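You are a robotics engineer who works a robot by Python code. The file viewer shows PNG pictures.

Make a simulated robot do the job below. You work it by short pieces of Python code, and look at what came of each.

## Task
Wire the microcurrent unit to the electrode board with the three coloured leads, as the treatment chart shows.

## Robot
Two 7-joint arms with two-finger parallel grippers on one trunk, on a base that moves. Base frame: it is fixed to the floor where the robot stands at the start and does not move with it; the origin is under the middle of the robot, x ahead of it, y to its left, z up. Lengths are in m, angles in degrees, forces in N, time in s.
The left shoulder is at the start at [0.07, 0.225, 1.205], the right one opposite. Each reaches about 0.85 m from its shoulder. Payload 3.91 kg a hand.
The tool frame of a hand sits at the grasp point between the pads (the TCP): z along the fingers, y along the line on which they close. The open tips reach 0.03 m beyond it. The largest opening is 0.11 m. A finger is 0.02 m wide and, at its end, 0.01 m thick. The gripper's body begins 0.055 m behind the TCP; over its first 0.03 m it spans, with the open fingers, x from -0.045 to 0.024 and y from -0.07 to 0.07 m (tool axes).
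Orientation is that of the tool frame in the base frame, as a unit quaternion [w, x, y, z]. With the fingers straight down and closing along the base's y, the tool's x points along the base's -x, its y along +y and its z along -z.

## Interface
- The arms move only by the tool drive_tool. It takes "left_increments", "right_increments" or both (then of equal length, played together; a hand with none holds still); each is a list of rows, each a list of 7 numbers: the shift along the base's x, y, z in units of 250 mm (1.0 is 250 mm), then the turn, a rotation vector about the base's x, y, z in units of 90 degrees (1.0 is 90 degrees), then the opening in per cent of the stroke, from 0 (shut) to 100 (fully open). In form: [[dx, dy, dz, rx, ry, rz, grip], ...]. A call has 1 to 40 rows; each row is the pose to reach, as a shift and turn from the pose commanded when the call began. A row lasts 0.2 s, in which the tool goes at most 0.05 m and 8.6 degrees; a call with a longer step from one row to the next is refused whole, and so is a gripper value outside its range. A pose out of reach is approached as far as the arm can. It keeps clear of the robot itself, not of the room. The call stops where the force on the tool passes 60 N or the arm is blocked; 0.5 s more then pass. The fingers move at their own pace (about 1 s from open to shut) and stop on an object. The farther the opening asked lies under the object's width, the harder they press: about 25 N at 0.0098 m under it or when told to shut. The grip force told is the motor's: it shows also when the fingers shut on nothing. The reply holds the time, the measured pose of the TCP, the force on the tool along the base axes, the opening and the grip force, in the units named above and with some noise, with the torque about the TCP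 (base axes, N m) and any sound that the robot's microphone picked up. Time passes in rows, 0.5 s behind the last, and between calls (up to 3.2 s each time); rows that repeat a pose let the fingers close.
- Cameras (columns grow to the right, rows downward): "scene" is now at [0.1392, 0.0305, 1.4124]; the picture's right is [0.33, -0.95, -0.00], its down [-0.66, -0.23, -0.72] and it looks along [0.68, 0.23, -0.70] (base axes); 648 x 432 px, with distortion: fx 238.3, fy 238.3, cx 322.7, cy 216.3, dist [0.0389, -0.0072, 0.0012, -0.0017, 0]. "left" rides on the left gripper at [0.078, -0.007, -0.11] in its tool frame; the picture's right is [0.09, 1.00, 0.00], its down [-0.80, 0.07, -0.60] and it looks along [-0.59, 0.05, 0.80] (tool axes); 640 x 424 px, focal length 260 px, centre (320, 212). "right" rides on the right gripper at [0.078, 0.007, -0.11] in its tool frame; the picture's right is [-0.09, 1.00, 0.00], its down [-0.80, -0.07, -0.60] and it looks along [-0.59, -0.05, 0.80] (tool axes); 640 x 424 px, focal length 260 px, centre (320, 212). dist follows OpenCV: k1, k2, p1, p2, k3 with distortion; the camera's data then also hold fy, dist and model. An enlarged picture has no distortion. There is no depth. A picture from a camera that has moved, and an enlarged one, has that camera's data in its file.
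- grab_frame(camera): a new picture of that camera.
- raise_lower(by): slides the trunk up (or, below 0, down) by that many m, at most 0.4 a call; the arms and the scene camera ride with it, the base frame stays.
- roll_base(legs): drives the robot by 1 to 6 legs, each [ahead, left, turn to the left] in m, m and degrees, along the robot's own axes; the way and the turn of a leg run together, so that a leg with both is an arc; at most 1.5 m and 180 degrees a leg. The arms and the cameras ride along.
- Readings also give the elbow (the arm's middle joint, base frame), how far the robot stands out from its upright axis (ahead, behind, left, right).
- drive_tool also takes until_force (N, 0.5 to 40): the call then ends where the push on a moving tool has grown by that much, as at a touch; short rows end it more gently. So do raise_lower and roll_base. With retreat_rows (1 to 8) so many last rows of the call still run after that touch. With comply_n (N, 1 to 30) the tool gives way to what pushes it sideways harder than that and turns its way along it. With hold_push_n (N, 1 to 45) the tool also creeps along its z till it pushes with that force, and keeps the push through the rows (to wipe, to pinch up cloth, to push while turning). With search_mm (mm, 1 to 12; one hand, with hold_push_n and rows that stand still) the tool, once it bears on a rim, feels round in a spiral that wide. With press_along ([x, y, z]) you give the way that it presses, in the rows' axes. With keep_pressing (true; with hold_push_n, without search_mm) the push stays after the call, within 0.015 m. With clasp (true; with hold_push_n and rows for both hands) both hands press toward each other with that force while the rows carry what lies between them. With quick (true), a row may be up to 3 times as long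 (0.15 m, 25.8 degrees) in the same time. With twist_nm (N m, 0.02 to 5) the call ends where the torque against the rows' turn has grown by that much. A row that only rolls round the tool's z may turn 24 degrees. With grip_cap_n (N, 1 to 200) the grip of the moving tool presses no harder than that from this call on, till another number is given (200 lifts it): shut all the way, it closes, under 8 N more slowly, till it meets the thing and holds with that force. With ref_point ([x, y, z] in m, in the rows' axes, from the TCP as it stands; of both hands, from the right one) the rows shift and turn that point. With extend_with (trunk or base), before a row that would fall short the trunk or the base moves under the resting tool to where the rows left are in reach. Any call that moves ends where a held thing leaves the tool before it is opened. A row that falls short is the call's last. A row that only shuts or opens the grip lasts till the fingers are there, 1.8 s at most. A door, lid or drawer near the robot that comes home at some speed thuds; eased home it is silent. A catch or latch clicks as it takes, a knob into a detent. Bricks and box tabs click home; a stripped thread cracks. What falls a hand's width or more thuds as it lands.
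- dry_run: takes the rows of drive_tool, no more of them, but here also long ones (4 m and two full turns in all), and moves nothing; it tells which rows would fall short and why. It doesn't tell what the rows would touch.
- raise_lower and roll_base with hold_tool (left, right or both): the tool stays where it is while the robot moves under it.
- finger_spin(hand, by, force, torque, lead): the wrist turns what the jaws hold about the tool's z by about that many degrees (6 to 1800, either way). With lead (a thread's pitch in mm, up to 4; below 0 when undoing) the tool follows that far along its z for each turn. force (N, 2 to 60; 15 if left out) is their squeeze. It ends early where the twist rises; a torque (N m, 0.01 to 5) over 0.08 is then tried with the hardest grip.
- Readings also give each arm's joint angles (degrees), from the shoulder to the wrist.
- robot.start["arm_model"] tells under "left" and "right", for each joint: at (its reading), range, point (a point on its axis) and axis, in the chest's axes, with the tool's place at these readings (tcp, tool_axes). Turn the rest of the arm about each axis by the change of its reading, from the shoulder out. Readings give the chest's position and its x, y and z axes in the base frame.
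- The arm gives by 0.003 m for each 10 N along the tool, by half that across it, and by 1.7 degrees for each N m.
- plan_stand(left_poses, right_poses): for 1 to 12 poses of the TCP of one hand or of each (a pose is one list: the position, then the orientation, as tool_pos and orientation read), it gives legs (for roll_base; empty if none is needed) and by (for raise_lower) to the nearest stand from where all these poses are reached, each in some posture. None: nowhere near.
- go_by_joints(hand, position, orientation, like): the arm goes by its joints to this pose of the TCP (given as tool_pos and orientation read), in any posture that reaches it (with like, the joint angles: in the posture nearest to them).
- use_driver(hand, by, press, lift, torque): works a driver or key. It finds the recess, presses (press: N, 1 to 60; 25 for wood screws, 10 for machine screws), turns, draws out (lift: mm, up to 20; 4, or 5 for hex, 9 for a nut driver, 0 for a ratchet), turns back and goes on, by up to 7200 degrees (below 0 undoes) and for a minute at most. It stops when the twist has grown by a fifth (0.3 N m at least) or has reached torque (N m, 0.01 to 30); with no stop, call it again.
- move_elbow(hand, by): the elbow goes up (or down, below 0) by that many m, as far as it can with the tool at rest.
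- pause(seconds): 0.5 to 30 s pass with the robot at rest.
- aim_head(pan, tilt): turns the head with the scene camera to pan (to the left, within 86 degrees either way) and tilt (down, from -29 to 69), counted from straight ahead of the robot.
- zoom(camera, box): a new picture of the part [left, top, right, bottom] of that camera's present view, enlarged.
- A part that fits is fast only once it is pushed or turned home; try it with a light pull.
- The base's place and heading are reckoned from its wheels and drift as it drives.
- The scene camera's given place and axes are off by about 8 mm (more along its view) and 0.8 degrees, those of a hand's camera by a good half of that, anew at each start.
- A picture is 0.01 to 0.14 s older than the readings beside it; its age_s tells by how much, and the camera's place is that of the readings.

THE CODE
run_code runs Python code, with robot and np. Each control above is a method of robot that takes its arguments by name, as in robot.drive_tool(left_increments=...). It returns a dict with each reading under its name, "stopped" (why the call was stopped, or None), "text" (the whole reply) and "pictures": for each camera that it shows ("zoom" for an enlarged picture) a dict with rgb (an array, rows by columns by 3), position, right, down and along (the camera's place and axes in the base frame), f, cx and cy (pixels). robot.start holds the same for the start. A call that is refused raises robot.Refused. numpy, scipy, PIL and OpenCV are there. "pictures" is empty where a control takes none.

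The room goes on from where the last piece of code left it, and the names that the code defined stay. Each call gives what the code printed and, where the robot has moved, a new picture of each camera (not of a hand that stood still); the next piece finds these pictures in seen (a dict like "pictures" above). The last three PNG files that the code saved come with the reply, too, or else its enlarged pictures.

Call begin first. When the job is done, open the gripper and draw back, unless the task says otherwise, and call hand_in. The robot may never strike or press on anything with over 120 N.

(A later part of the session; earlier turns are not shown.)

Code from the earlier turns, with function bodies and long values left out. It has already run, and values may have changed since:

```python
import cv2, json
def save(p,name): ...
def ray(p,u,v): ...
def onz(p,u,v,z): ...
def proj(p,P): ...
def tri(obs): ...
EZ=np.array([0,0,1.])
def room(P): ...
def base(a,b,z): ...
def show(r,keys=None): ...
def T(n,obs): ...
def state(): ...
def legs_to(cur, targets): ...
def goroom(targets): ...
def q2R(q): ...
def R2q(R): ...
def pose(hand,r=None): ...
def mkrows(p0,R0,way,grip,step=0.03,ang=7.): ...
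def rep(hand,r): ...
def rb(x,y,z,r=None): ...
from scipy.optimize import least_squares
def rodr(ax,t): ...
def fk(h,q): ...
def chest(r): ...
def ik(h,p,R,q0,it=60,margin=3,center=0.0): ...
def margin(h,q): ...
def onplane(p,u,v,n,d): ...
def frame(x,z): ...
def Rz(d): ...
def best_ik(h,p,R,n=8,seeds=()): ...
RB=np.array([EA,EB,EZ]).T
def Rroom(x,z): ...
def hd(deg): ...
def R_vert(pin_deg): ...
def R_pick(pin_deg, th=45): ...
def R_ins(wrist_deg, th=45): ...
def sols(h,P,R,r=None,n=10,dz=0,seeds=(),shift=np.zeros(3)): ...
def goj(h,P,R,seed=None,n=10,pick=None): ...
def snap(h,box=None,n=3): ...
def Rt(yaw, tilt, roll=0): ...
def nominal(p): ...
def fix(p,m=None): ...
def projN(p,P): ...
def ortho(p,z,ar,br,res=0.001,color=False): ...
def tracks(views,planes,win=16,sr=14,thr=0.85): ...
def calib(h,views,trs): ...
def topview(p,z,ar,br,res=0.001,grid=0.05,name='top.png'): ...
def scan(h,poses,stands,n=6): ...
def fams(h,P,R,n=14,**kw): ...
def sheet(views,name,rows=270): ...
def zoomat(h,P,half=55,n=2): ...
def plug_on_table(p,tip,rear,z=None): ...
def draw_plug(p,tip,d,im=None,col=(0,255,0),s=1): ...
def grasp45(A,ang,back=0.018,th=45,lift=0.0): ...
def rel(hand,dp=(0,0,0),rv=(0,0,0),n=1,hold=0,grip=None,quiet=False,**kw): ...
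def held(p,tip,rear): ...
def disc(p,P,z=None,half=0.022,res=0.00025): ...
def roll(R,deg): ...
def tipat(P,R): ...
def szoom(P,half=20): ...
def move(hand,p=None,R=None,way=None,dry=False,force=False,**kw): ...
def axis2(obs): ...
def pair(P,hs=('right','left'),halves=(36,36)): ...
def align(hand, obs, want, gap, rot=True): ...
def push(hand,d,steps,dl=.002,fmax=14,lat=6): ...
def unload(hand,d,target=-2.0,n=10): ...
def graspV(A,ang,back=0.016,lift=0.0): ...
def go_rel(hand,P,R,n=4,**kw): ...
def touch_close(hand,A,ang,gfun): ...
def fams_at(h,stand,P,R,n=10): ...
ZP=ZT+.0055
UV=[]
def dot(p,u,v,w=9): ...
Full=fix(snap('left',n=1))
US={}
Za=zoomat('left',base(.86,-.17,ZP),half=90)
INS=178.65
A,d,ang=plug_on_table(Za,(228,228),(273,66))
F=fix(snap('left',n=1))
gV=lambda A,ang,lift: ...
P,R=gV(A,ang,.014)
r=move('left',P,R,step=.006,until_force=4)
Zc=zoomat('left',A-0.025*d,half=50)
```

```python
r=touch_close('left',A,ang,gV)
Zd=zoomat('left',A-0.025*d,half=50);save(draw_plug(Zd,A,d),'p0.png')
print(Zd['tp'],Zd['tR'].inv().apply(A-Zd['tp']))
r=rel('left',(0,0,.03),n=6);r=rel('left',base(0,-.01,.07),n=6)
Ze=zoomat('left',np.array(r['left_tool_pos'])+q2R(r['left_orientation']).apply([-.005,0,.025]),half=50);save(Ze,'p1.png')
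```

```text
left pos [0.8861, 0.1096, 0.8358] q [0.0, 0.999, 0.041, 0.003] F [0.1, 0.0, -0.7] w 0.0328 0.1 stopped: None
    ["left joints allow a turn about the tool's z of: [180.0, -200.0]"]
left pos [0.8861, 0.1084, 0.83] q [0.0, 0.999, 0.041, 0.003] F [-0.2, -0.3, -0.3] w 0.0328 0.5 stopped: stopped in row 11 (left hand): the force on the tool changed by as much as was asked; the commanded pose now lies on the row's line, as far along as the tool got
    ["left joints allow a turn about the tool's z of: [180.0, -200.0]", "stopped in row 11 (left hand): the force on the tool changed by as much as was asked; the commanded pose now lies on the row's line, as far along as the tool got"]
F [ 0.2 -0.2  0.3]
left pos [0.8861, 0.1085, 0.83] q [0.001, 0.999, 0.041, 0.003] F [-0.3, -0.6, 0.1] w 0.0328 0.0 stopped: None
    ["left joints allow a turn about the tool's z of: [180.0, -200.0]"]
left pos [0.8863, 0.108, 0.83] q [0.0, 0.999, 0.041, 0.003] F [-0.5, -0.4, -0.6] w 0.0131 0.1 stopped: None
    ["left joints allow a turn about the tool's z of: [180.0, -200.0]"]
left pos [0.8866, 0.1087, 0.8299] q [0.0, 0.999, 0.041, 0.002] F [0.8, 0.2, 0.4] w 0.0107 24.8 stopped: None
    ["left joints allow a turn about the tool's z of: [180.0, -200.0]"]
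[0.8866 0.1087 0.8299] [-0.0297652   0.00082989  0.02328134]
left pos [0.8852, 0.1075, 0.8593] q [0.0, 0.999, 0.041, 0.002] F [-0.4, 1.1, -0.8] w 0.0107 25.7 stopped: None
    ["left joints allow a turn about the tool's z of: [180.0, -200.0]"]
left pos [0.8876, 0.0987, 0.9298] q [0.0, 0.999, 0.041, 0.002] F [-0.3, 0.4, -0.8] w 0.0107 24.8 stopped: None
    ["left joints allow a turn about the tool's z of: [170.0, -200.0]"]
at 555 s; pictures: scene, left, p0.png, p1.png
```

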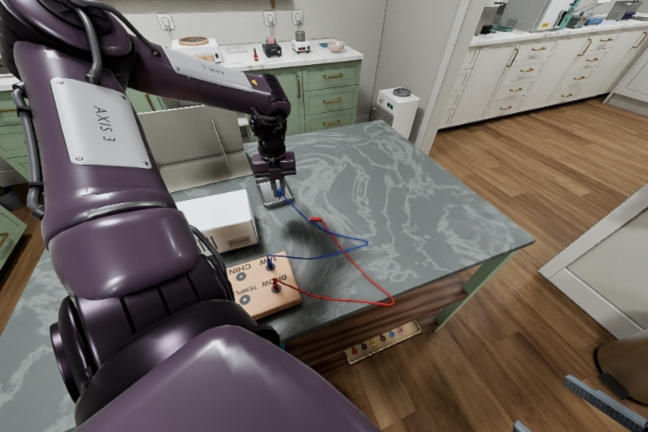

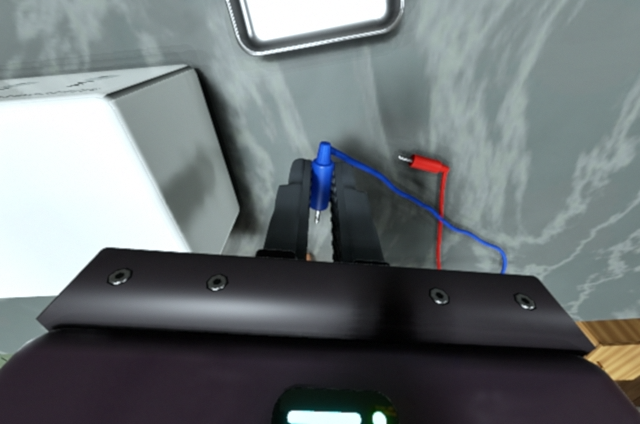

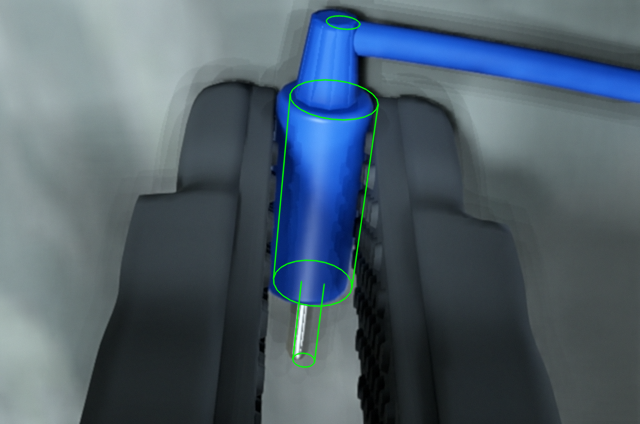

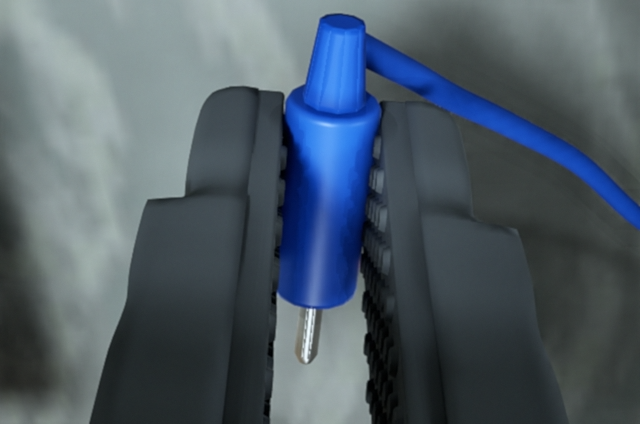

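```python
def intool(p,u,v,z):
    o,dd=ray(p,u,v);o=p['tR'].inv().apply(o-p['tp']);dd=p['tR'].inv().apply(dd);return o+dd*(z-o[2])/dd[2]
ZH=0.0242
def heldV(p,tip,rear):
    a_=intool(p,*tip,ZH);b_=intool(p,*rear,ZH);d_=(a_-b_)/np.linalg.norm(a_-b_);print('tip',a_.round(4),'dir',d_.round(3),'len',np.linalg.norm(a_-b_).round(4));return a_,d_
TIP,DIR=heldV(Ze,(306,358),(342,24))
DI=RB@hd(INS);Ri=R_vert(INS)
r=move('left',way=[(base(.97,-.135,.93),Ri),(base(1.0,-.08,.915),Ri),(base(1.0,-.025,.90),Ri)],step=.012,until_force=6)
r=move('left',tipat(US[1]-.012*DI,Ri),Ri,step=.006,until_force=4);print(r['left_joint angles'])
def look_ins(k,name='p0.png',half=36):
    p=zoomat('left',US[k]-.008*DI,half=half,n=1);im=cv2.resize(p['rgb'],None,fx=1.5,fy=1.5,interpolation=cv2.INTER_CUBIC)
    save(p,name);tip=p['tp']+p['tR'].apply(TIP)
    print('model tip px',proj(p,tip).round(1),'socket px',proj(p,US[k]).round(1),'tip-socket',room(tip-US[k]).round(4));return p
Ze=look_ins(1)
```

```text
tip [-0.0295 -0.0001  0.0242] dir [-1.     0.006  0.   ] len 0.0516
left pos [0.9673, 0.2559, 0.8984] q [0.0, 0.991, 0.132, 0.001] F [0.1, -0.8, 0.5] w 0.0107 24.6 stopped: None
    ["left joints allow a turn about the tool's z of: [220.0, -230.0]"]
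left pos [0.9482, 0.2556, 0.8765] q [-0.001, 0.992, 0.129, -0.001] F [0.2, 0.4, 0.0] w 0.0107 25.0 stopped: None
    ["left joints allow a turn about the tool's z of: [210.0, -220.0]"]
[-22.3, 113.0, -22.4, 69.4, -51.7, 35.1, -33.5]
model tip px [312.4 191. ] socket px [315.1 266.5] tip-socket [0.013  0.0011 0.0026]
at 568 s; pictures: scene, left, p0.png
```

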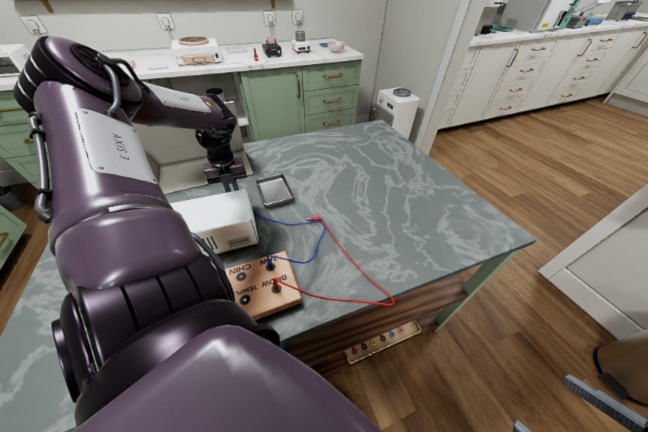

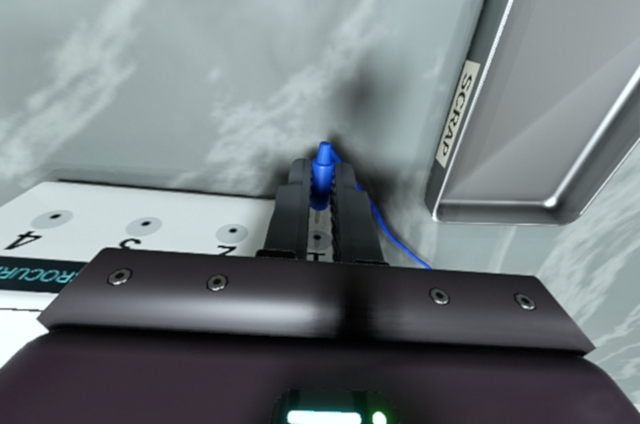

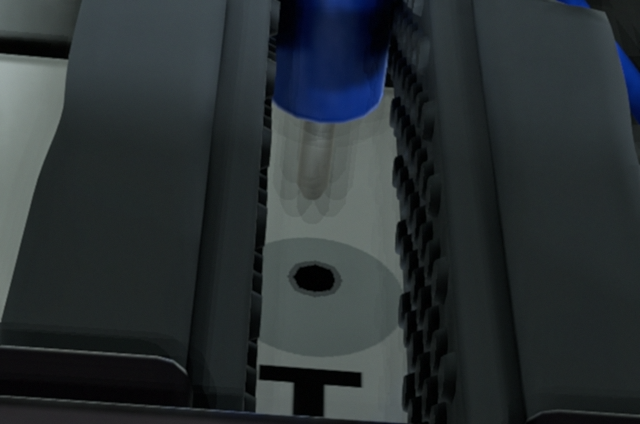

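```python
def rowfit(k,box=None,ks=(1,2,3,4)):
    F=fix(snap('left',n=1));obs=[]
    for j in ks:
        u,v=proj(F,US[j])
        if not(22<u<618 and 20<v<250) or (j!=k and abs(u-320)<62): continue
        p=fix(snap('left',box=[u-53,v-35,u+53,v+35],n=1));uu,vv=proj(p,US[j]).astype(int)
        g=cv2.GaussianBlur(cv2.cvtColor(p['rgb'],cv2.COLOR_RGB2GRAY),(0,0),4)[vv-26:vv+27,uu-26:uu+27];y,x=np.unravel_index(g.argmin(),g.shape)
        _,uu,vv=dot(p,uu-26+x,vv-26+y,22);obs.append((j,p,uu,vv))
    def res(x):
        e=RB@hd(INS-90+x[3]);S=US[k]+x[:3]*1e-3
        return np.r_[np.concatenate([(proj(p,S+(j-k)*.055*e)-[u,v])/1.0 for j,p,u,v in obs]),x[:3]/3,x[3]/.25]
    s_=least_squares(res,np.zeros(4));S=US[k]+s_.x[:3]*1e-3;tip=F['tp']+F['tR'].apply(TIP)
    print([j for j,*_ in obs],'res',s_.fun[:-4].round(1),'yaw',s_.x[3].round(2),'sock',room(S).round(4),'sock-tip',room(S-tip).round(4),'sd',np.sqrt(np.diag(np.linalg.inv(s_.jac.T@s_.jac))).round(2))
    return S-tip
off=rowfit(1)
```

```text
[1, 2, 3, 4] res [-0.1 -0.4  0.2 -0.1  0.   0.1 -0.1  0.3] yaw -0.45 sock [ 0.9384 -0.0213  0.8497] sock-tip [-0.0144 -0.0011 -0.0021] sd [0.17 0.07 0.12 0.06]
at 571 s; pictures: scene, 821_zoom.png, 823_zoom.png, 825_zoom.png
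```

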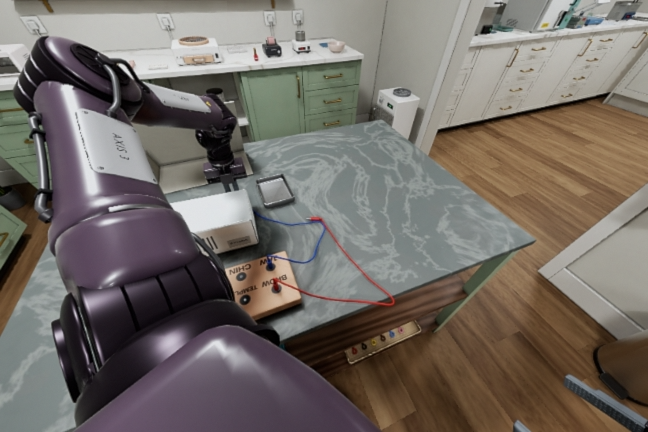

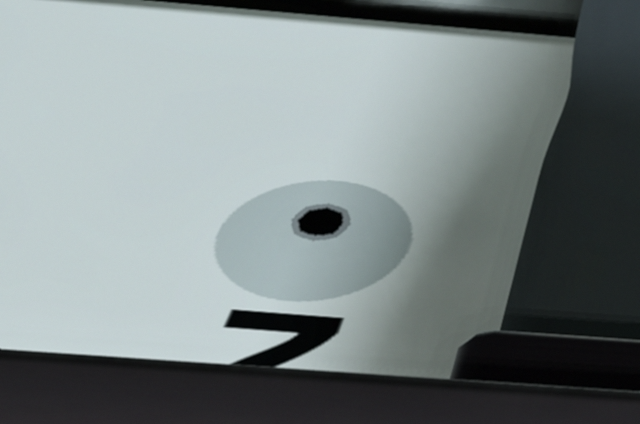

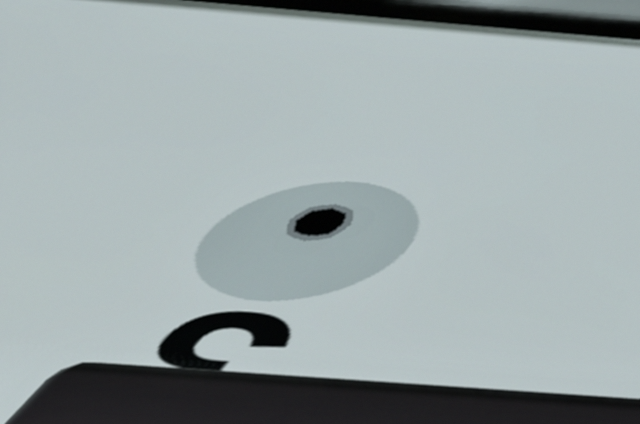

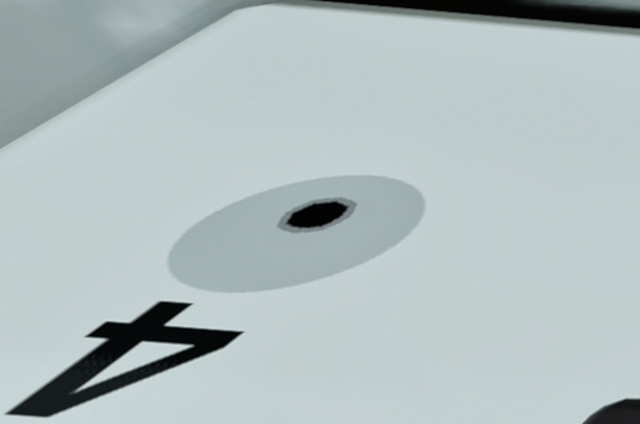

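```python
INS=178.3;DI=RB@hd(INS)
r=rel('left',off-.004*DI,n=4,hold=1,until_force=3)
off=rowfit(1)
Ze=look_ins(1)
```

```text
left pos [0.9396, 0.2512, 0.8736] q [-0.001, 0.992, 0.129, 0.0] F [-0.2, 1.7, 0.4] w 0.0107 24.7 stopped: None
    ["left joints allow a turn about the tool's z of: [210.0, -220.0]"]
Traceback (most recent call last):
  File "code74", line 4, in <module>
    off=rowfit(1)
  File "code73", line 7, in rowfit
    p=fix(snap('left',box=[u-53,v-35,u+53,v+35],n=1));uu,vv=proj(p,US[j]).astype(int)
          ~~~~^^^^^^^^^^^^^^^^^^^^^^^^^^^^^^^^^^^^^^
  File "code19", line 7, in snap
    rr=robot.grab_frame(camera=h) if box is None else robot.zoom(camera=h,box=[int(x) for x in box])
                                                      ~~~~~~~~~~^^^^^^^^^^^^^^^^^^^^^^^^^^^^^^^^^^^^
Refused: -11 is not a number from 0 to 640
at 575 s; pictures: scene, left, 831_zoom.png, 833_zoom.png, 835_zoom.png
```

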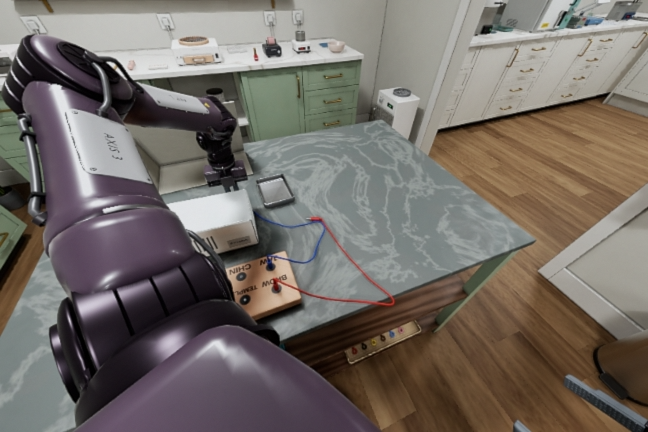

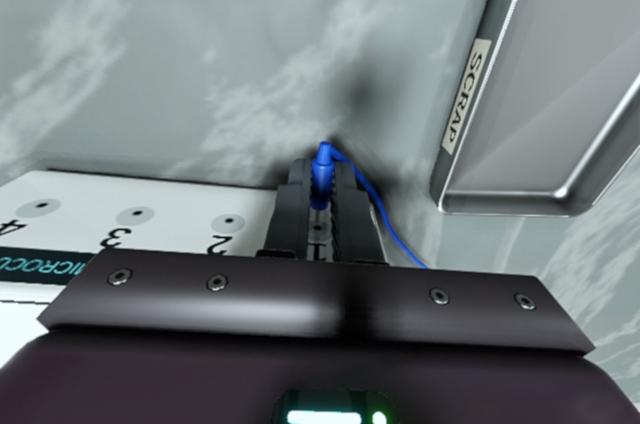

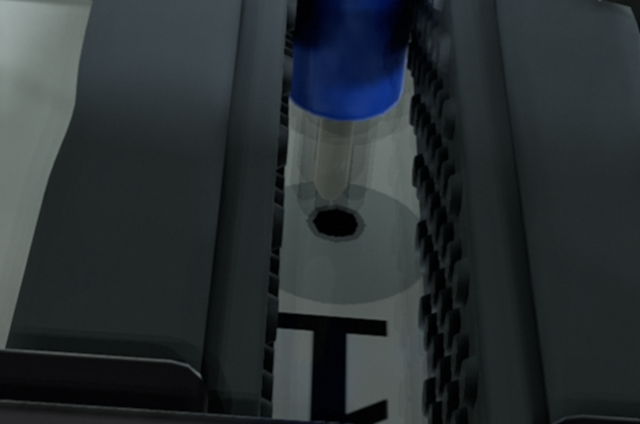

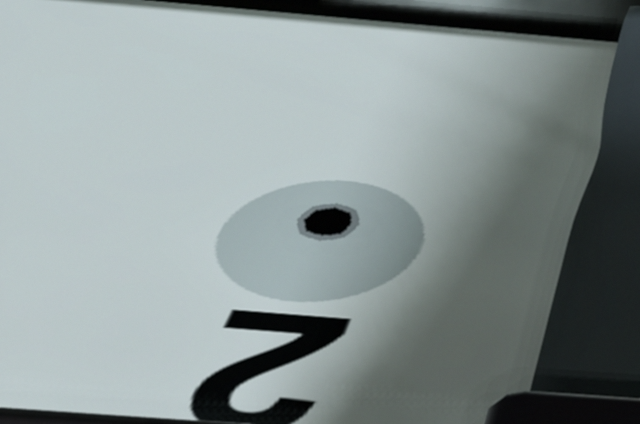

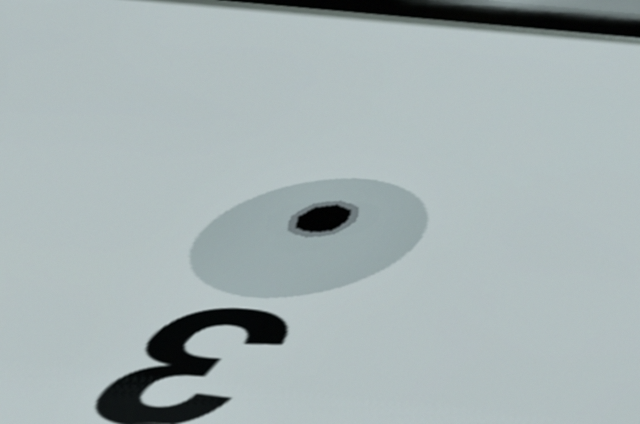

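```python
def rowfit(k,ks=(1,2,3,4)):
    F=fix(snap('left',n=1));obs=[]
    for j in ks:
        u,v=proj(F,US[j])
        if not(22<u<618 and 20<v<250) or (j!=k and abs(u-320)<62): continue
        u=np.clip(u,54,586);p=fix(snap('left',box=[u-53,v-35,u+53,v+35],n=1));uu,vv=proj(p,US[j]).astype(int)
        g=cv2.GaussianBlur(cv2.cvtColor(p['rgb'],cv2.COLOR_RGB2GRAY),(0,0),4)[vv-26:vv+27,uu-26:uu+27];y,x=np.unravel_index(g.argmin(),g.shape)
        _,uu,vv=dot(p,uu-26+x,vv-26+y,22);obs.append((j,p,uu,vv))
    def res(x):
        e=RB@hd(INS-90+x[3]);S=US[k]+x[:3]*1e-3
        return np.r_[np.concatenate([(proj(p,S+(j-k)*.055*e)-[u,v])/1.0 for j,p,u,v in obs]),x[:3]/3,x[3]/.25]
    s_=least_squares(res,np.zeros(4));S=US[k]+s_.x[:3]*1e-3;tip=F['tp']+F['tR'].apply(TIP)
    print([j for j,*_ in obs],'res',s_.fun[:-4].round(1),'yaw',s_.x[3].round(2),'sock',room(S).round(4),'sock-tip',room(S-tip).round(4))
    return S-tip
off=rowfit(1)
if np.linalg.norm(off-(off@DI)*DI)<.002:
    r=rel('left',off-.002*DI,n=2,hold=1)
    r=push('left',DI,4,fmax=5,lat=4)
Ze=look_ins(1)
```

```text
[1, 2, 3, 4] res [-0.2 -0.1  0.4 -0.2 -0.4  0.1  0.1  0.1] yaw -0.12 sock [ 0.939  -0.0225  0.8498] sock-tip [-0.004  -0.0008  0.0003]
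left pos [0.9375, 0.2509, 0.8723] q [-0.001, 0.992, 0.129, 0.0] F [-0.4, 0.6, -0.1] w 0.0107 24.8 stopped: None
    ["left joints allow a turn about the tool's z of: [210.0, -220.0]"]
0 [ 0.9675 -0.0231  0.8744] F [0.5 1.  0.1] w 0.0107  []
1 [ 0.967  -0.0238  0.873 ] F [ 2.9 -0.9 -1. ] w 0.0107  []
2 [ 0.9664 -0.0239  0.8728] F [ 5.9 -0.7 -1.8] w 0.0107  []
model tip px [306.5 291.1] socket px [312.2 277.6] tip-socket [-0.0033  0.0004 -0.0018]
at 583 s; pictures: scene, left, p0.png
```

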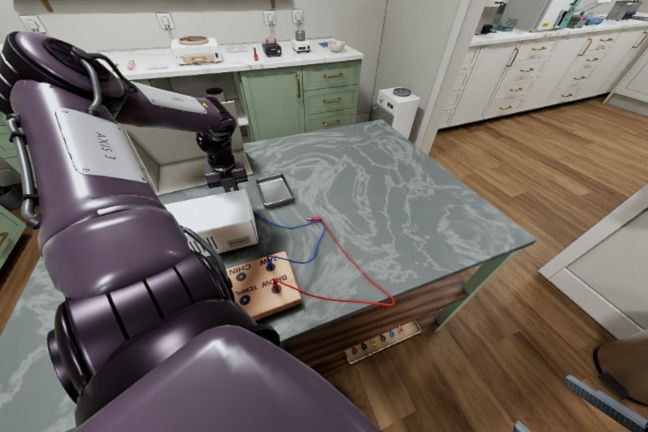

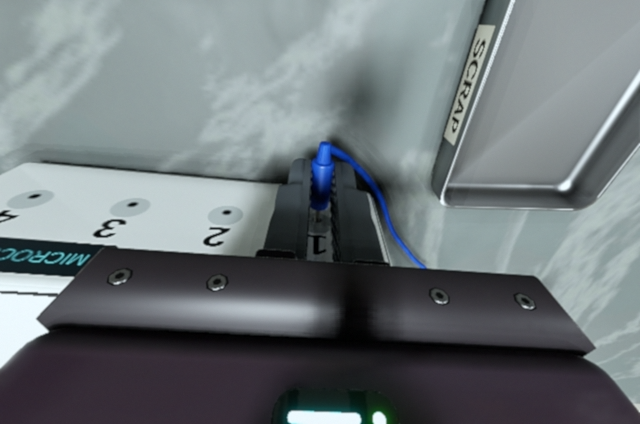

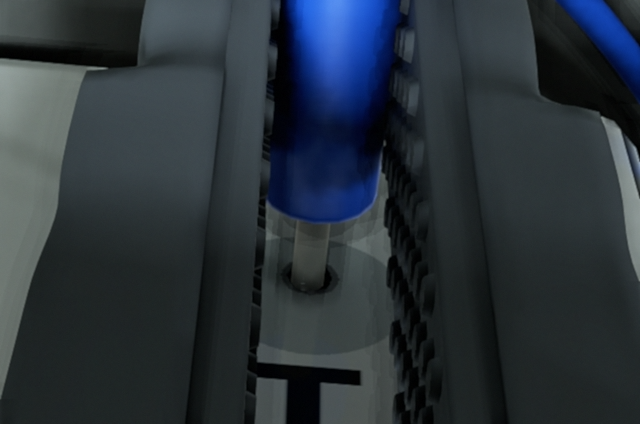

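```python
r=rel('left',(0,0,-.0004),hold=1)
r=push('left',DI,3,fmax=10,lat=5)
off=rowfit(1,ks=(2,3,4))
Ze=look_ins(1)
```

```text
left pos [0.9328, 0.2483, 0.8718] q [0.0, 0.992, 0.129, 0.001] F [2.6, -1.3, -3.2] w 0.0107 24.8 stopped: None
    ["left joints allow a turn about the tool's z of: [210.0, -220.0]"]
0 [ 0.9636 -0.0234  0.8714] F [ 3.  -1.8 -1.9] w 0.0107  []
1 [ 0.9605 -0.0233  0.8714] F [ 2.1 -1.3 -4.4] w 0.0107  []
2 [ 0.9595 -0.0217  0.8722] F [ 5.  -0.4 -1.9] w 0.0107  []
[2, 3, 4] res [-0.5 -0.3  1.  -0.1 -0.5  0.4] yaw -0.17 sock [ 0.9386 -0.0208  0.8488] sock-tip [ 0.0085 -0.0001  0.001 ]
model tip px [300.6 344.1] socket px [312.6 279.6] tip-socket [-0.0096  0.0007 -0.0014]
at 589 s; pictures: scene, left, p0.png
```

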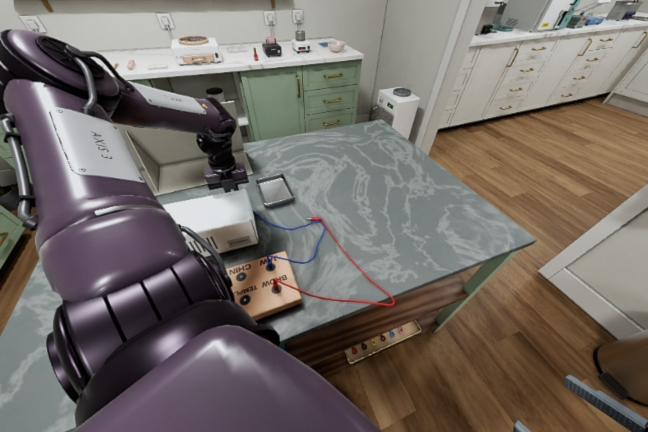

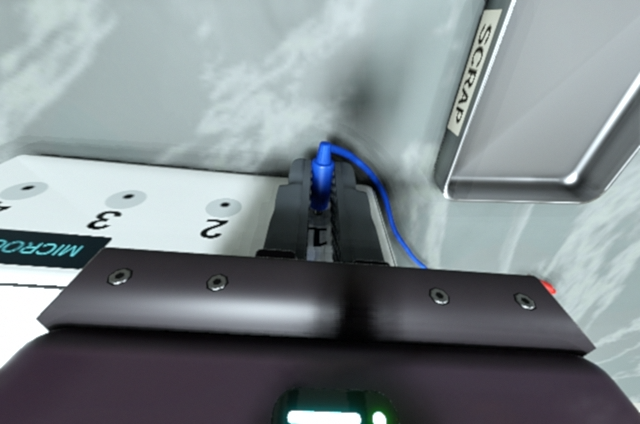

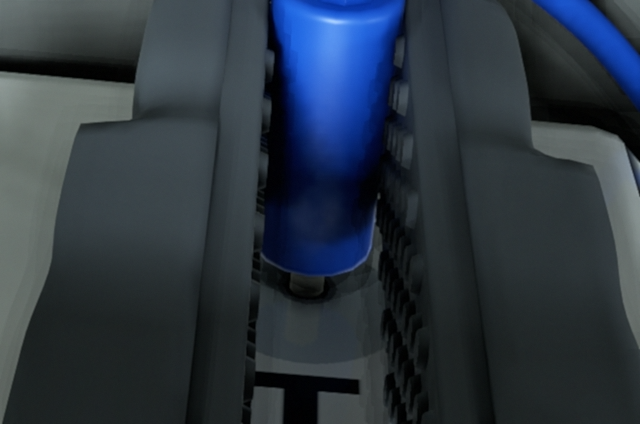

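```python
r=push('left',DI,7,fmax=14,lat=6,dl=.0017)
off=rowfit(1,ks=(2,3,4))
Ze=look_ins(1)
```

```text
0 [ 0.9598 -0.0236  0.8728] F [ 7.  -1.2 -4.3] w 0.0107  []
1 [ 0.9576 -0.022   0.8722] F [ 9.  -1.5 -5.4] w 0.0107  []
2 [ 0.9581 -0.0236  0.8724] F [10.3 -1.7 -4.3] w 0.0107  []
3 [ 0.9552 -0.0227  0.8715] F [ 8.3 -0.1 -4.9] w 0.0107  []
4 [ 0.954  -0.0236  0.8733] F [ 8.6 -1.9 -4.6] w 0.0107  ['heard: snap']
5 [ 0.953  -0.0223  0.8728] F [11.7 -2.3 -5.7] w 0.0107  []
[2, 3] res [ 0.  0. -0. -0.] yaw 0.02 sock [ 0.9386 -0.0219  0.8494] sock-tip [ 0.0148 -0.0004  0.0013]
model tip px [306.5 403. ] socket px [315.3 282.9] tip-socket [-0.016  -0.0002 -0.001 ]
at 597 s; pictures: scene, left, p0.png
```

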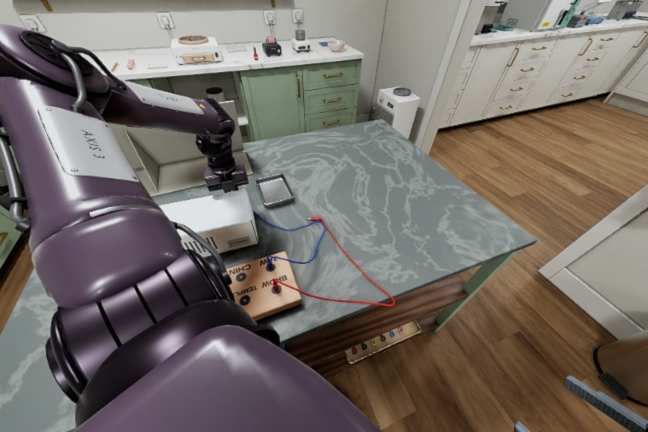

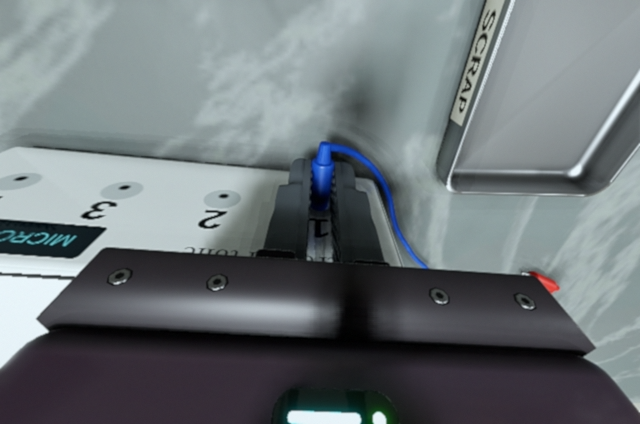

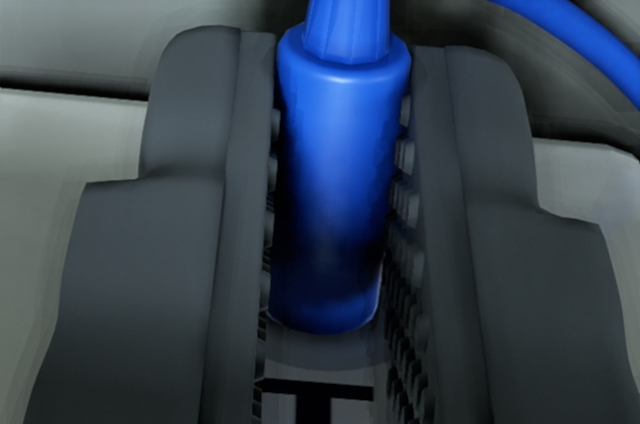

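```python
unload('left',DI,-2.3)
r=rel('left',.0008*DI,hold=1)
r=rel('left',grip=22,hold=3)
r=rel('left',base(.008,0,.02),n=5,until_force=5);r=rel('left',base(.02,0,.02),n=3)
p=zoomat('left',US[1]-.02*DI,half=60,n=1);save(p,'p0.png')
r=move('left',way=[(base(.985,-.02,.98),None),(base(.86,-.2,.97),R_vert(130))],step=.02,ang=5,grip=30);print(r['left_joint angles'])
r=move('left',base(.84,-.25,.91),R_vert(80),step=.02,ang=5);print(r['left_joint angles'])
Za=zoomat('left',base(.85,-.25,ZP),half=90);save(Za,'p1.png')
```

```text
[ 0.953  -0.0223  0.8728] [ 6.5 -2.  -5.8] []
[ 0.9531 -0.0223  0.8726] [ 2.9 -1.8 -3.4] []
[ 0.9531 -0.0223  0.8725] [-1.  -2.5 -4.2] []
[ 0.9533 -0.0222  0.8725] [-3.7 -2.1 -4.5] []
axial -5.4
left pos [0.9212, 0.2462, 0.8725] q [-0.001, 0.992, 0.13, -0.001] F [-2.6, -2.3, -4.6] w 0.0107 25.3 stopped: None
    ["left joints allow a turn about the tool's z of: [210.0, -220.0]"]
left pos [0.9203, 0.2458, 0.871] q [-0.002, 0.992, 0.129, 0.0] F [0.7, 0.0, -0.1] w 0.0238 0.2 stopped: None
    ["left joints allow a turn about the tool's z of: [210.0, -220.0]"]
left pos [0.9288, 0.2497, 0.8934] q [-0.002, 0.992, 0.129, 0.0] F [0.1, 0.2, -0.2] w 0.0238 0.1 stopped: None
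    ["left joints allow a turn about the tool's z of: [210.0, -220.0]"]
left pos [0.9497, 0.2546, 0.9134] q [-0.002, 0.992, 0.128, 0.0] F [-0.9, 0.1, 1.0] w 0.0238 0.1 stopped: None
    ["left joints allow a turn about the tool's z of: [220.0, -220.0]"]
left pos [0.8811, 0.0489, 0.9687] q [0.002, 0.957, -0.288, -0.002] F [-0.9, -1.0, 0.0] w 0.0327 0.1 stopped: None
    ["left joints allow a turn about the tool's z of: [130.0, -230.0]"]
[-22.9, 134.7, -7.4, 93.0, -49.8, 38.7, -49.7]
left pos [0.8768, -0.006, 0.9114] q [0.0, 0.746, -0.666, -0.002] F [-0.9, -0.5, 0.3] w 0.0327 0.0 stopped: None
    ["left joints allow a turn about the tool's z of: [90.0, -280.0]"]
[-38.5, 136.0, 2.3, 90.0, -43.4, 34.4, -91.0]
at 619 s; pictures: scene, left, p0.png, p1.png
```

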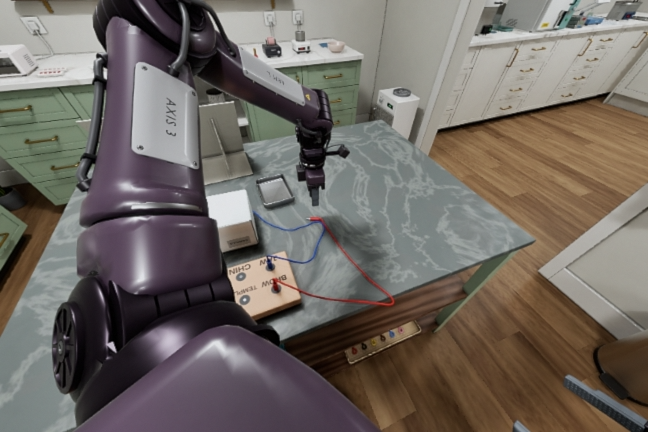

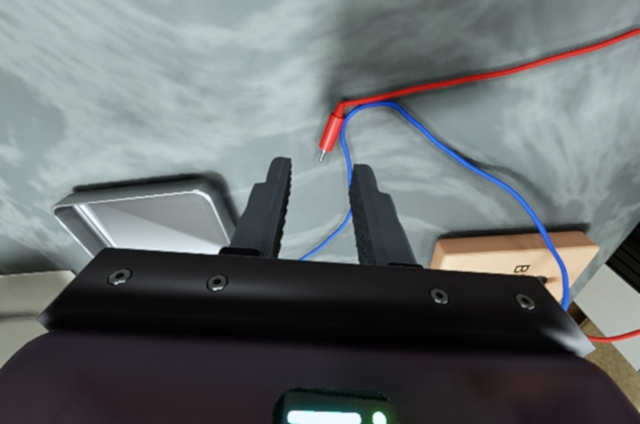

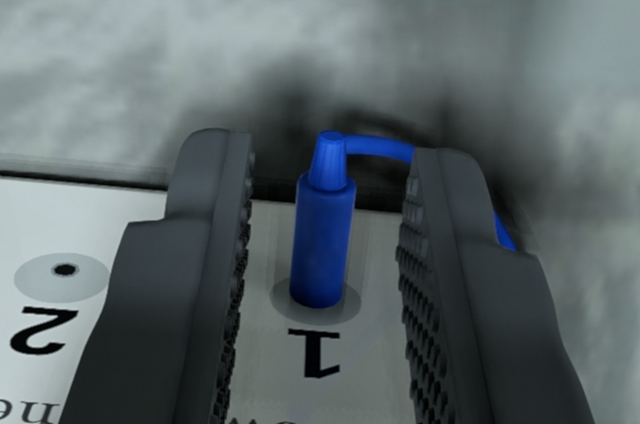

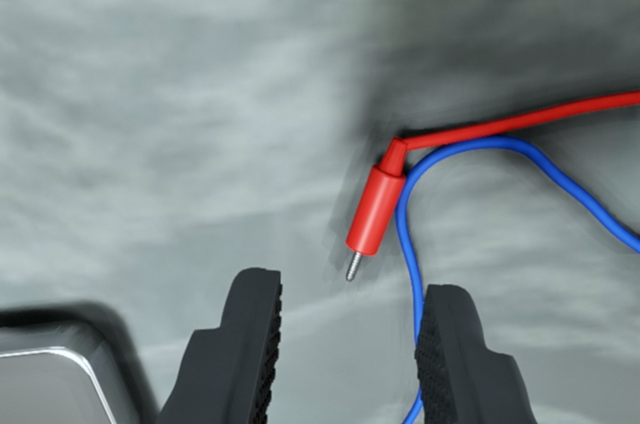

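```python
ZT=0.8003;ZP=ZT+.0055
A,d,ang=plug_on_table(Za,(349,281),(399,140))
P,R=gV(A,ang,.018);r=move('left',P,R,step=.008,ang=4,grip=22,until_force=4);print(r['left_joint angles'])
Zc=zoomat('left',A-0.025*d,half=60)
save(draw_plug(Zc,A,d),'zc.png')
save(szoom(A-.03*d,24),'s.png')
```

```text
tip [ 0.8427 -0.2233  0.8058] len 0.0522 dir 68.0
left pos [0.8675, -0.0075, 0.8483] q [0.0, -0.668, 0.745, -0.002] F [0.0, -0.3, 0.1] w 0.0239 0.1 stopped: None
    ["left joints allow a turn about the tool's z of: [80.0, -290.0]"]
[-47.2, 135.9, 2.6, 90.5, -34.9, 28.5, -98.9]
at 624 s; pictures: scene, left, zc.png, s.png
```

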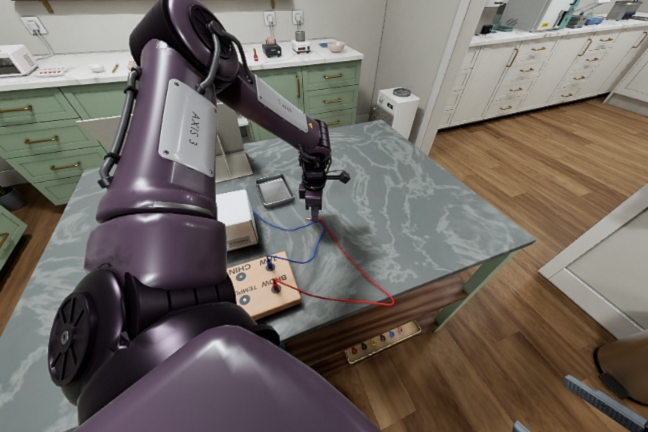

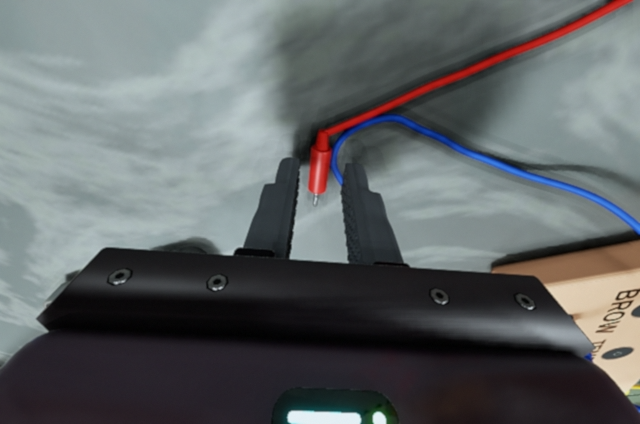

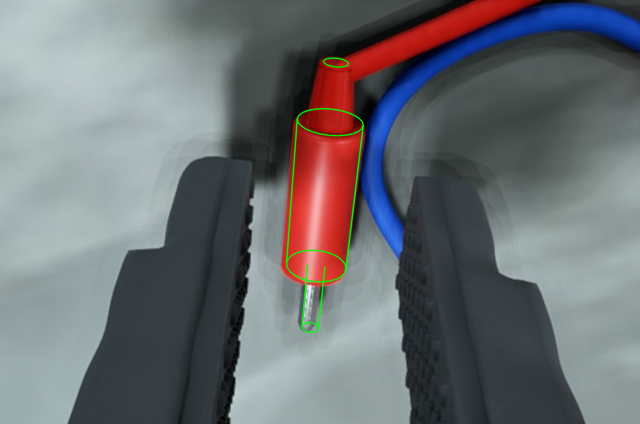

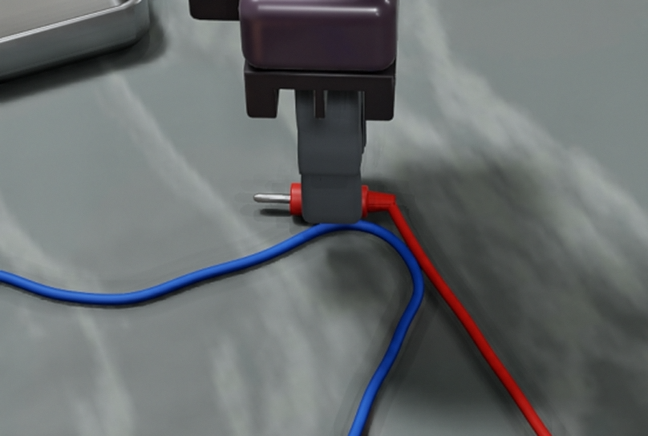

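```python
P,R=gV(A,ang,.0038);P[2]=0.8300+.0040
r=go_rel('left',P,R,n=10,until_force=2.5)
r=rel('left',grip=12,hold=1);r=rel('left',grip=0,hold=3)
Zd=zoomat('left',A-0.025*d,half=60);save(Zd,'p0.png')
side=RB@hd(ang-90)
r=rel('left',side*.03+.001*EZ,n=10,until_force=4)
Zd=zoomat('left',A-0.025*d+side*.03,half=70);save(Zd,'p1.png')
```

```text
left pos [0.8687, -0.0068, 0.8345] q [0.0, -0.671, 0.742, -0.001] F [0.0, -0.6, 1.0] w 0.0239 0.0 stopped: None
    ["left joints allow a turn about the tool's z of: [80.0, -290.0]"]
left pos [0.8684, -0.0064, 0.8343] q [0.0, -0.671, 0.742, -0.001] F [-0.5, 0.4, 2.0] w 0.0133 0.5 stopped: None
    ["left joints allow a turn about the tool's z of: [80.0, -290.0]"]
left pos [0.8692, -0.0071, 0.8345] q [-0.001, -0.671, 0.742, 0.0] F [0.4, 0.0, 0.6] w 0.0109 25.0 stopped: None
    ["left joints allow a turn about the tool's z of: [80.0, -290.0]"]
left pos [0.9001, -0.0106, 0.8335] q [-0.001, -0.671, 0.742, 0.0] F [0.0, 0.0, 0.4] w 0.0109 24.8 stopped: None
    ["left joints allow a turn about the tool's z of: [80.0, -290.0]"]
at 635 s; pictures: scene, left, p0.png, p1.png
```

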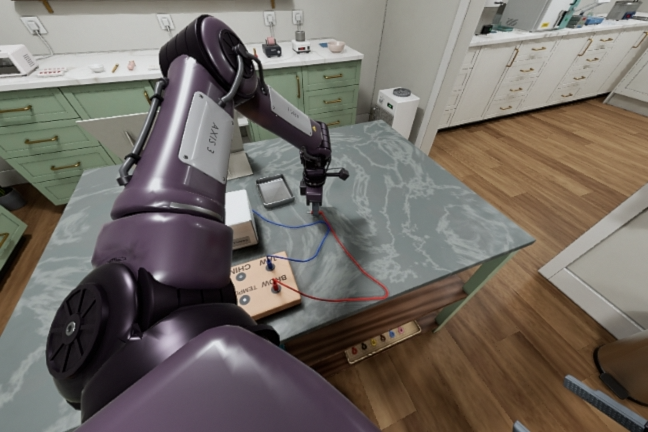

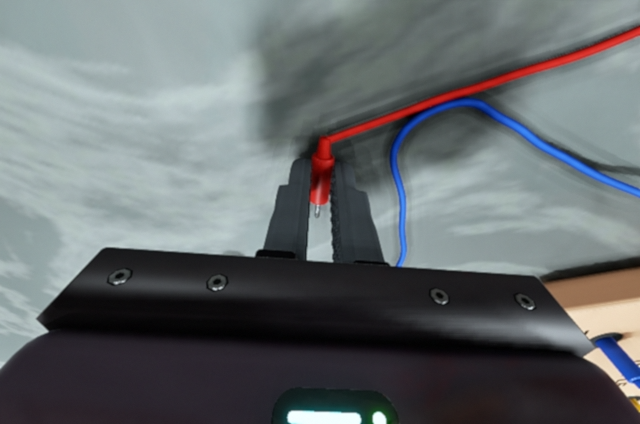

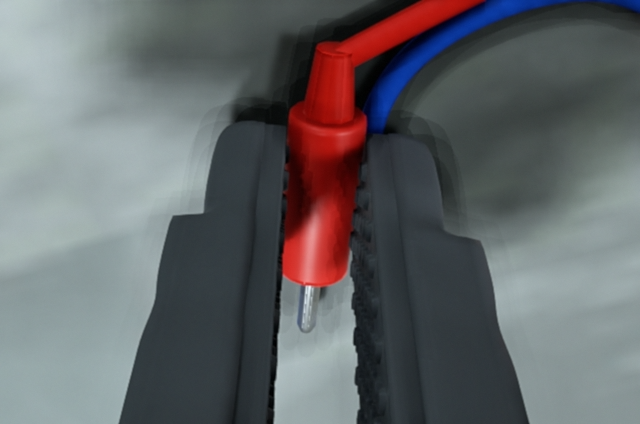

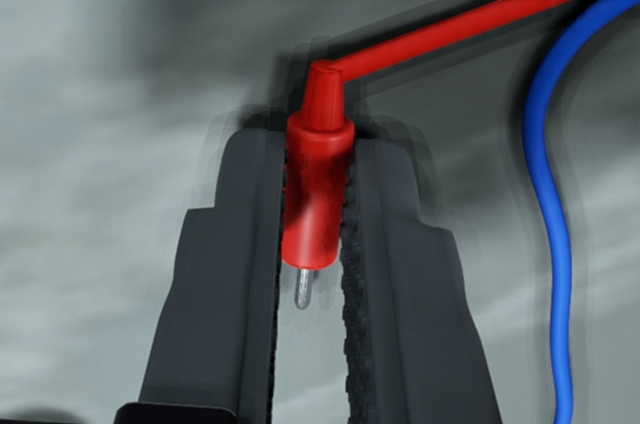

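```python
r=rel('left',(0,0,-.0008),hold=1)
r=rel('left',grip=17,hold=2)
r=rel('left',(0,0,-.008),n=13,until_force=2.5)
F=np.array(state()['left_wrist_force']);print('F',F)
r=rel('left',(0,0,float(np.clip(F[2],0,5))*.0003+.0002),hold=1)
r=rel('left',grip=0,hold=4)
r=rel('left',(0,0,.03),n=6);r=rel('left',base(0,0,.08),n=6)
Ze=zoomat('left',np.array(r['left_tool_pos'])+q2R(r['left_orientation']).apply([-.005,0,.025]),half=50);save(Ze,'p1.png')
```

```text
left pos [0.8999, -0.0108, 0.8337] q [-0.001, -0.671, 0.742, 0.0] F [0.2, 0.3, 0.0] w 0.0109 24.9 stopped: None
    ["left joints allow a turn about the tool's z of: [80.0, -290.0]"]
left pos [0.9014, -0.0107, 0.8343] q [-0.001, -0.671, 0.742, 0.0] F [0.2, -0.1, 0.5] w 0.0186 0.0 stopped: None
    ["left joints allow a turn about the tool's z of: [80.0, -290.0]"]
left pos [0.9001, -0.0113, 0.8293] q [0.0, -0.671, 0.742, 0.0] F [0.0, 0.1, 0.5] w 0.0186 0.0 stopped: stopped in row 9 (left hand): the force on the tool changed by as much as was asked; the commanded pose now lies on the row's line, as far along as the tool got
    ["left joints allow a turn about the tool's z of: [80.0, -290.0]", "stopped in row 9 (left hand): the force on the tool changed by as much as was asked; the commanded pose now lies on the row's line, as far along as the tool got"]
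F [ 0.4 -0.4  0.1]
left pos [0.901, -0.0104, 0.8304] q [-0.001, -0.671, 0.742, 0.0] F [0.3, 1.1, 0.0] w 0.0186 0.1 stopped: None
    ["left joints allow a turn about the tool's z of: [80.0, -290.0]"]
left pos [0.9009, -0.0101, 0.8304] q [-0.001, -0.671, 0.742, 0.001] F [0.6, -0.1, 0.1] w 0.0108 25.1 stopped: None
    ["left joints allow a turn about the tool's z of: [80.0, -290.0]"]
left pos [0.8996, -0.0103, 0.8598] q [-0.001, -0.671, 0.742, 0.001] F [-0.5, -0.7, 0.2] w 0.0108 24.8 stopped: None
    ["left joints allow a turn about the tool's z of: [80.0, -290.0]"]
left pos [0.9009, -0.0099, 0.9414] q [-0.001, -0.671, 0.742, 0.001] F [-0.4, -0.5, 0.0] w 0.0108 25.3 stopped: None
    ["left joints allow a turn about the tool's z of: [70.0, -300.0]"]
at 647 s; pictures: scene, left, p1.png
```

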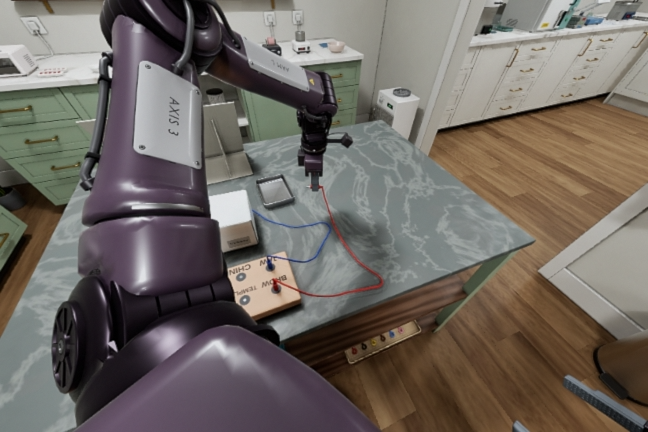

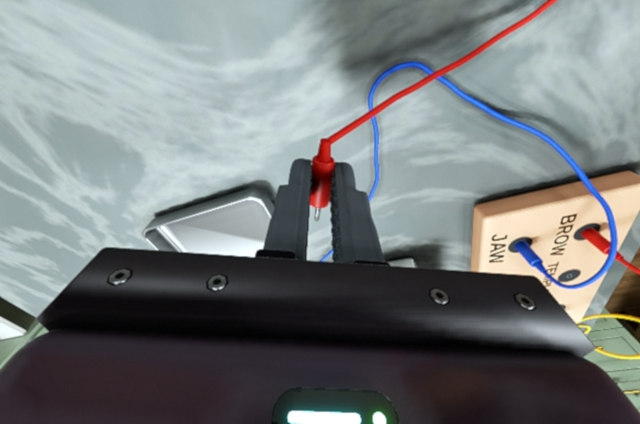

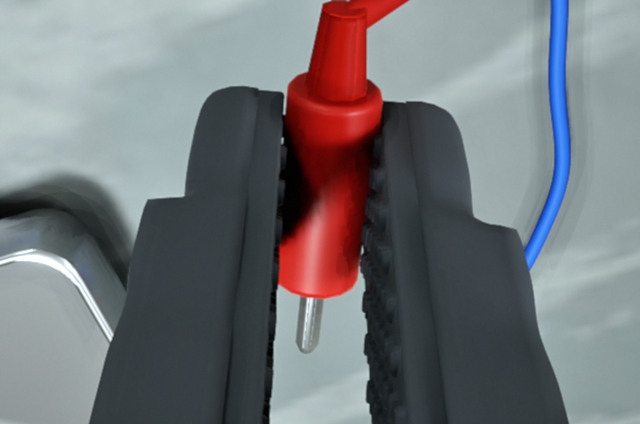

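```python
TIP,DIR=heldV(Ze,(307,347),(345,9))
Ri=R_vert(INS)
r=move('left',way=[(base(.85,-.19,1.08),R_vert(110)),(base(.84,-.05,1.13),R_vert(165))],step=.015,ang=5,until_force=4);print(r['left_joint angles'])
save(robot.grab_frame(camera='scene')['pictures']['scene'],'p0.png')
r=move('left',way=[(base(.89,.11,1.10),Ri),(base(.97,.11,1.04),Ri)],step=.015,ang=5,until_force=4);print(r['left_joint angles'])
save(robot.zoom(camera='right',box=[0,0,400,265])['pictures']['zoom'],'p1.png')
```

```text
tip [-0.0274 -0.0001  0.0242] dir [-1.     0.002  0.   ] len 0.0514
left pos [0.8195, 0.1866, 1.1299] q [-0.003, 1.0, 0.011, -0.001] F [-1.3, 0.5, -0.7] w 0.0108 25.0 stopped: None
    ["left joints allow a turn about the tool's z of: [130.0, -210.0]"]
[14.6, 142.3, -25.3, 98.9, -77.7, 48.7, -43.7]
left pos [0.9004, 0.3786, 1.0406] q [0.001, 0.992, 0.126, 0.004] F [-0.8, -0.2, 0.6] w 0.0108 25.2 stopped: None
    ["left joints allow a turn about the tool's z of: [210.0, -240.0]"]
[10.3, 127.4, -50.2, 68.8, -68.8, 47.0, -58.2]
at 673 s; pictures: scene, left, p0.png, p1.png
```

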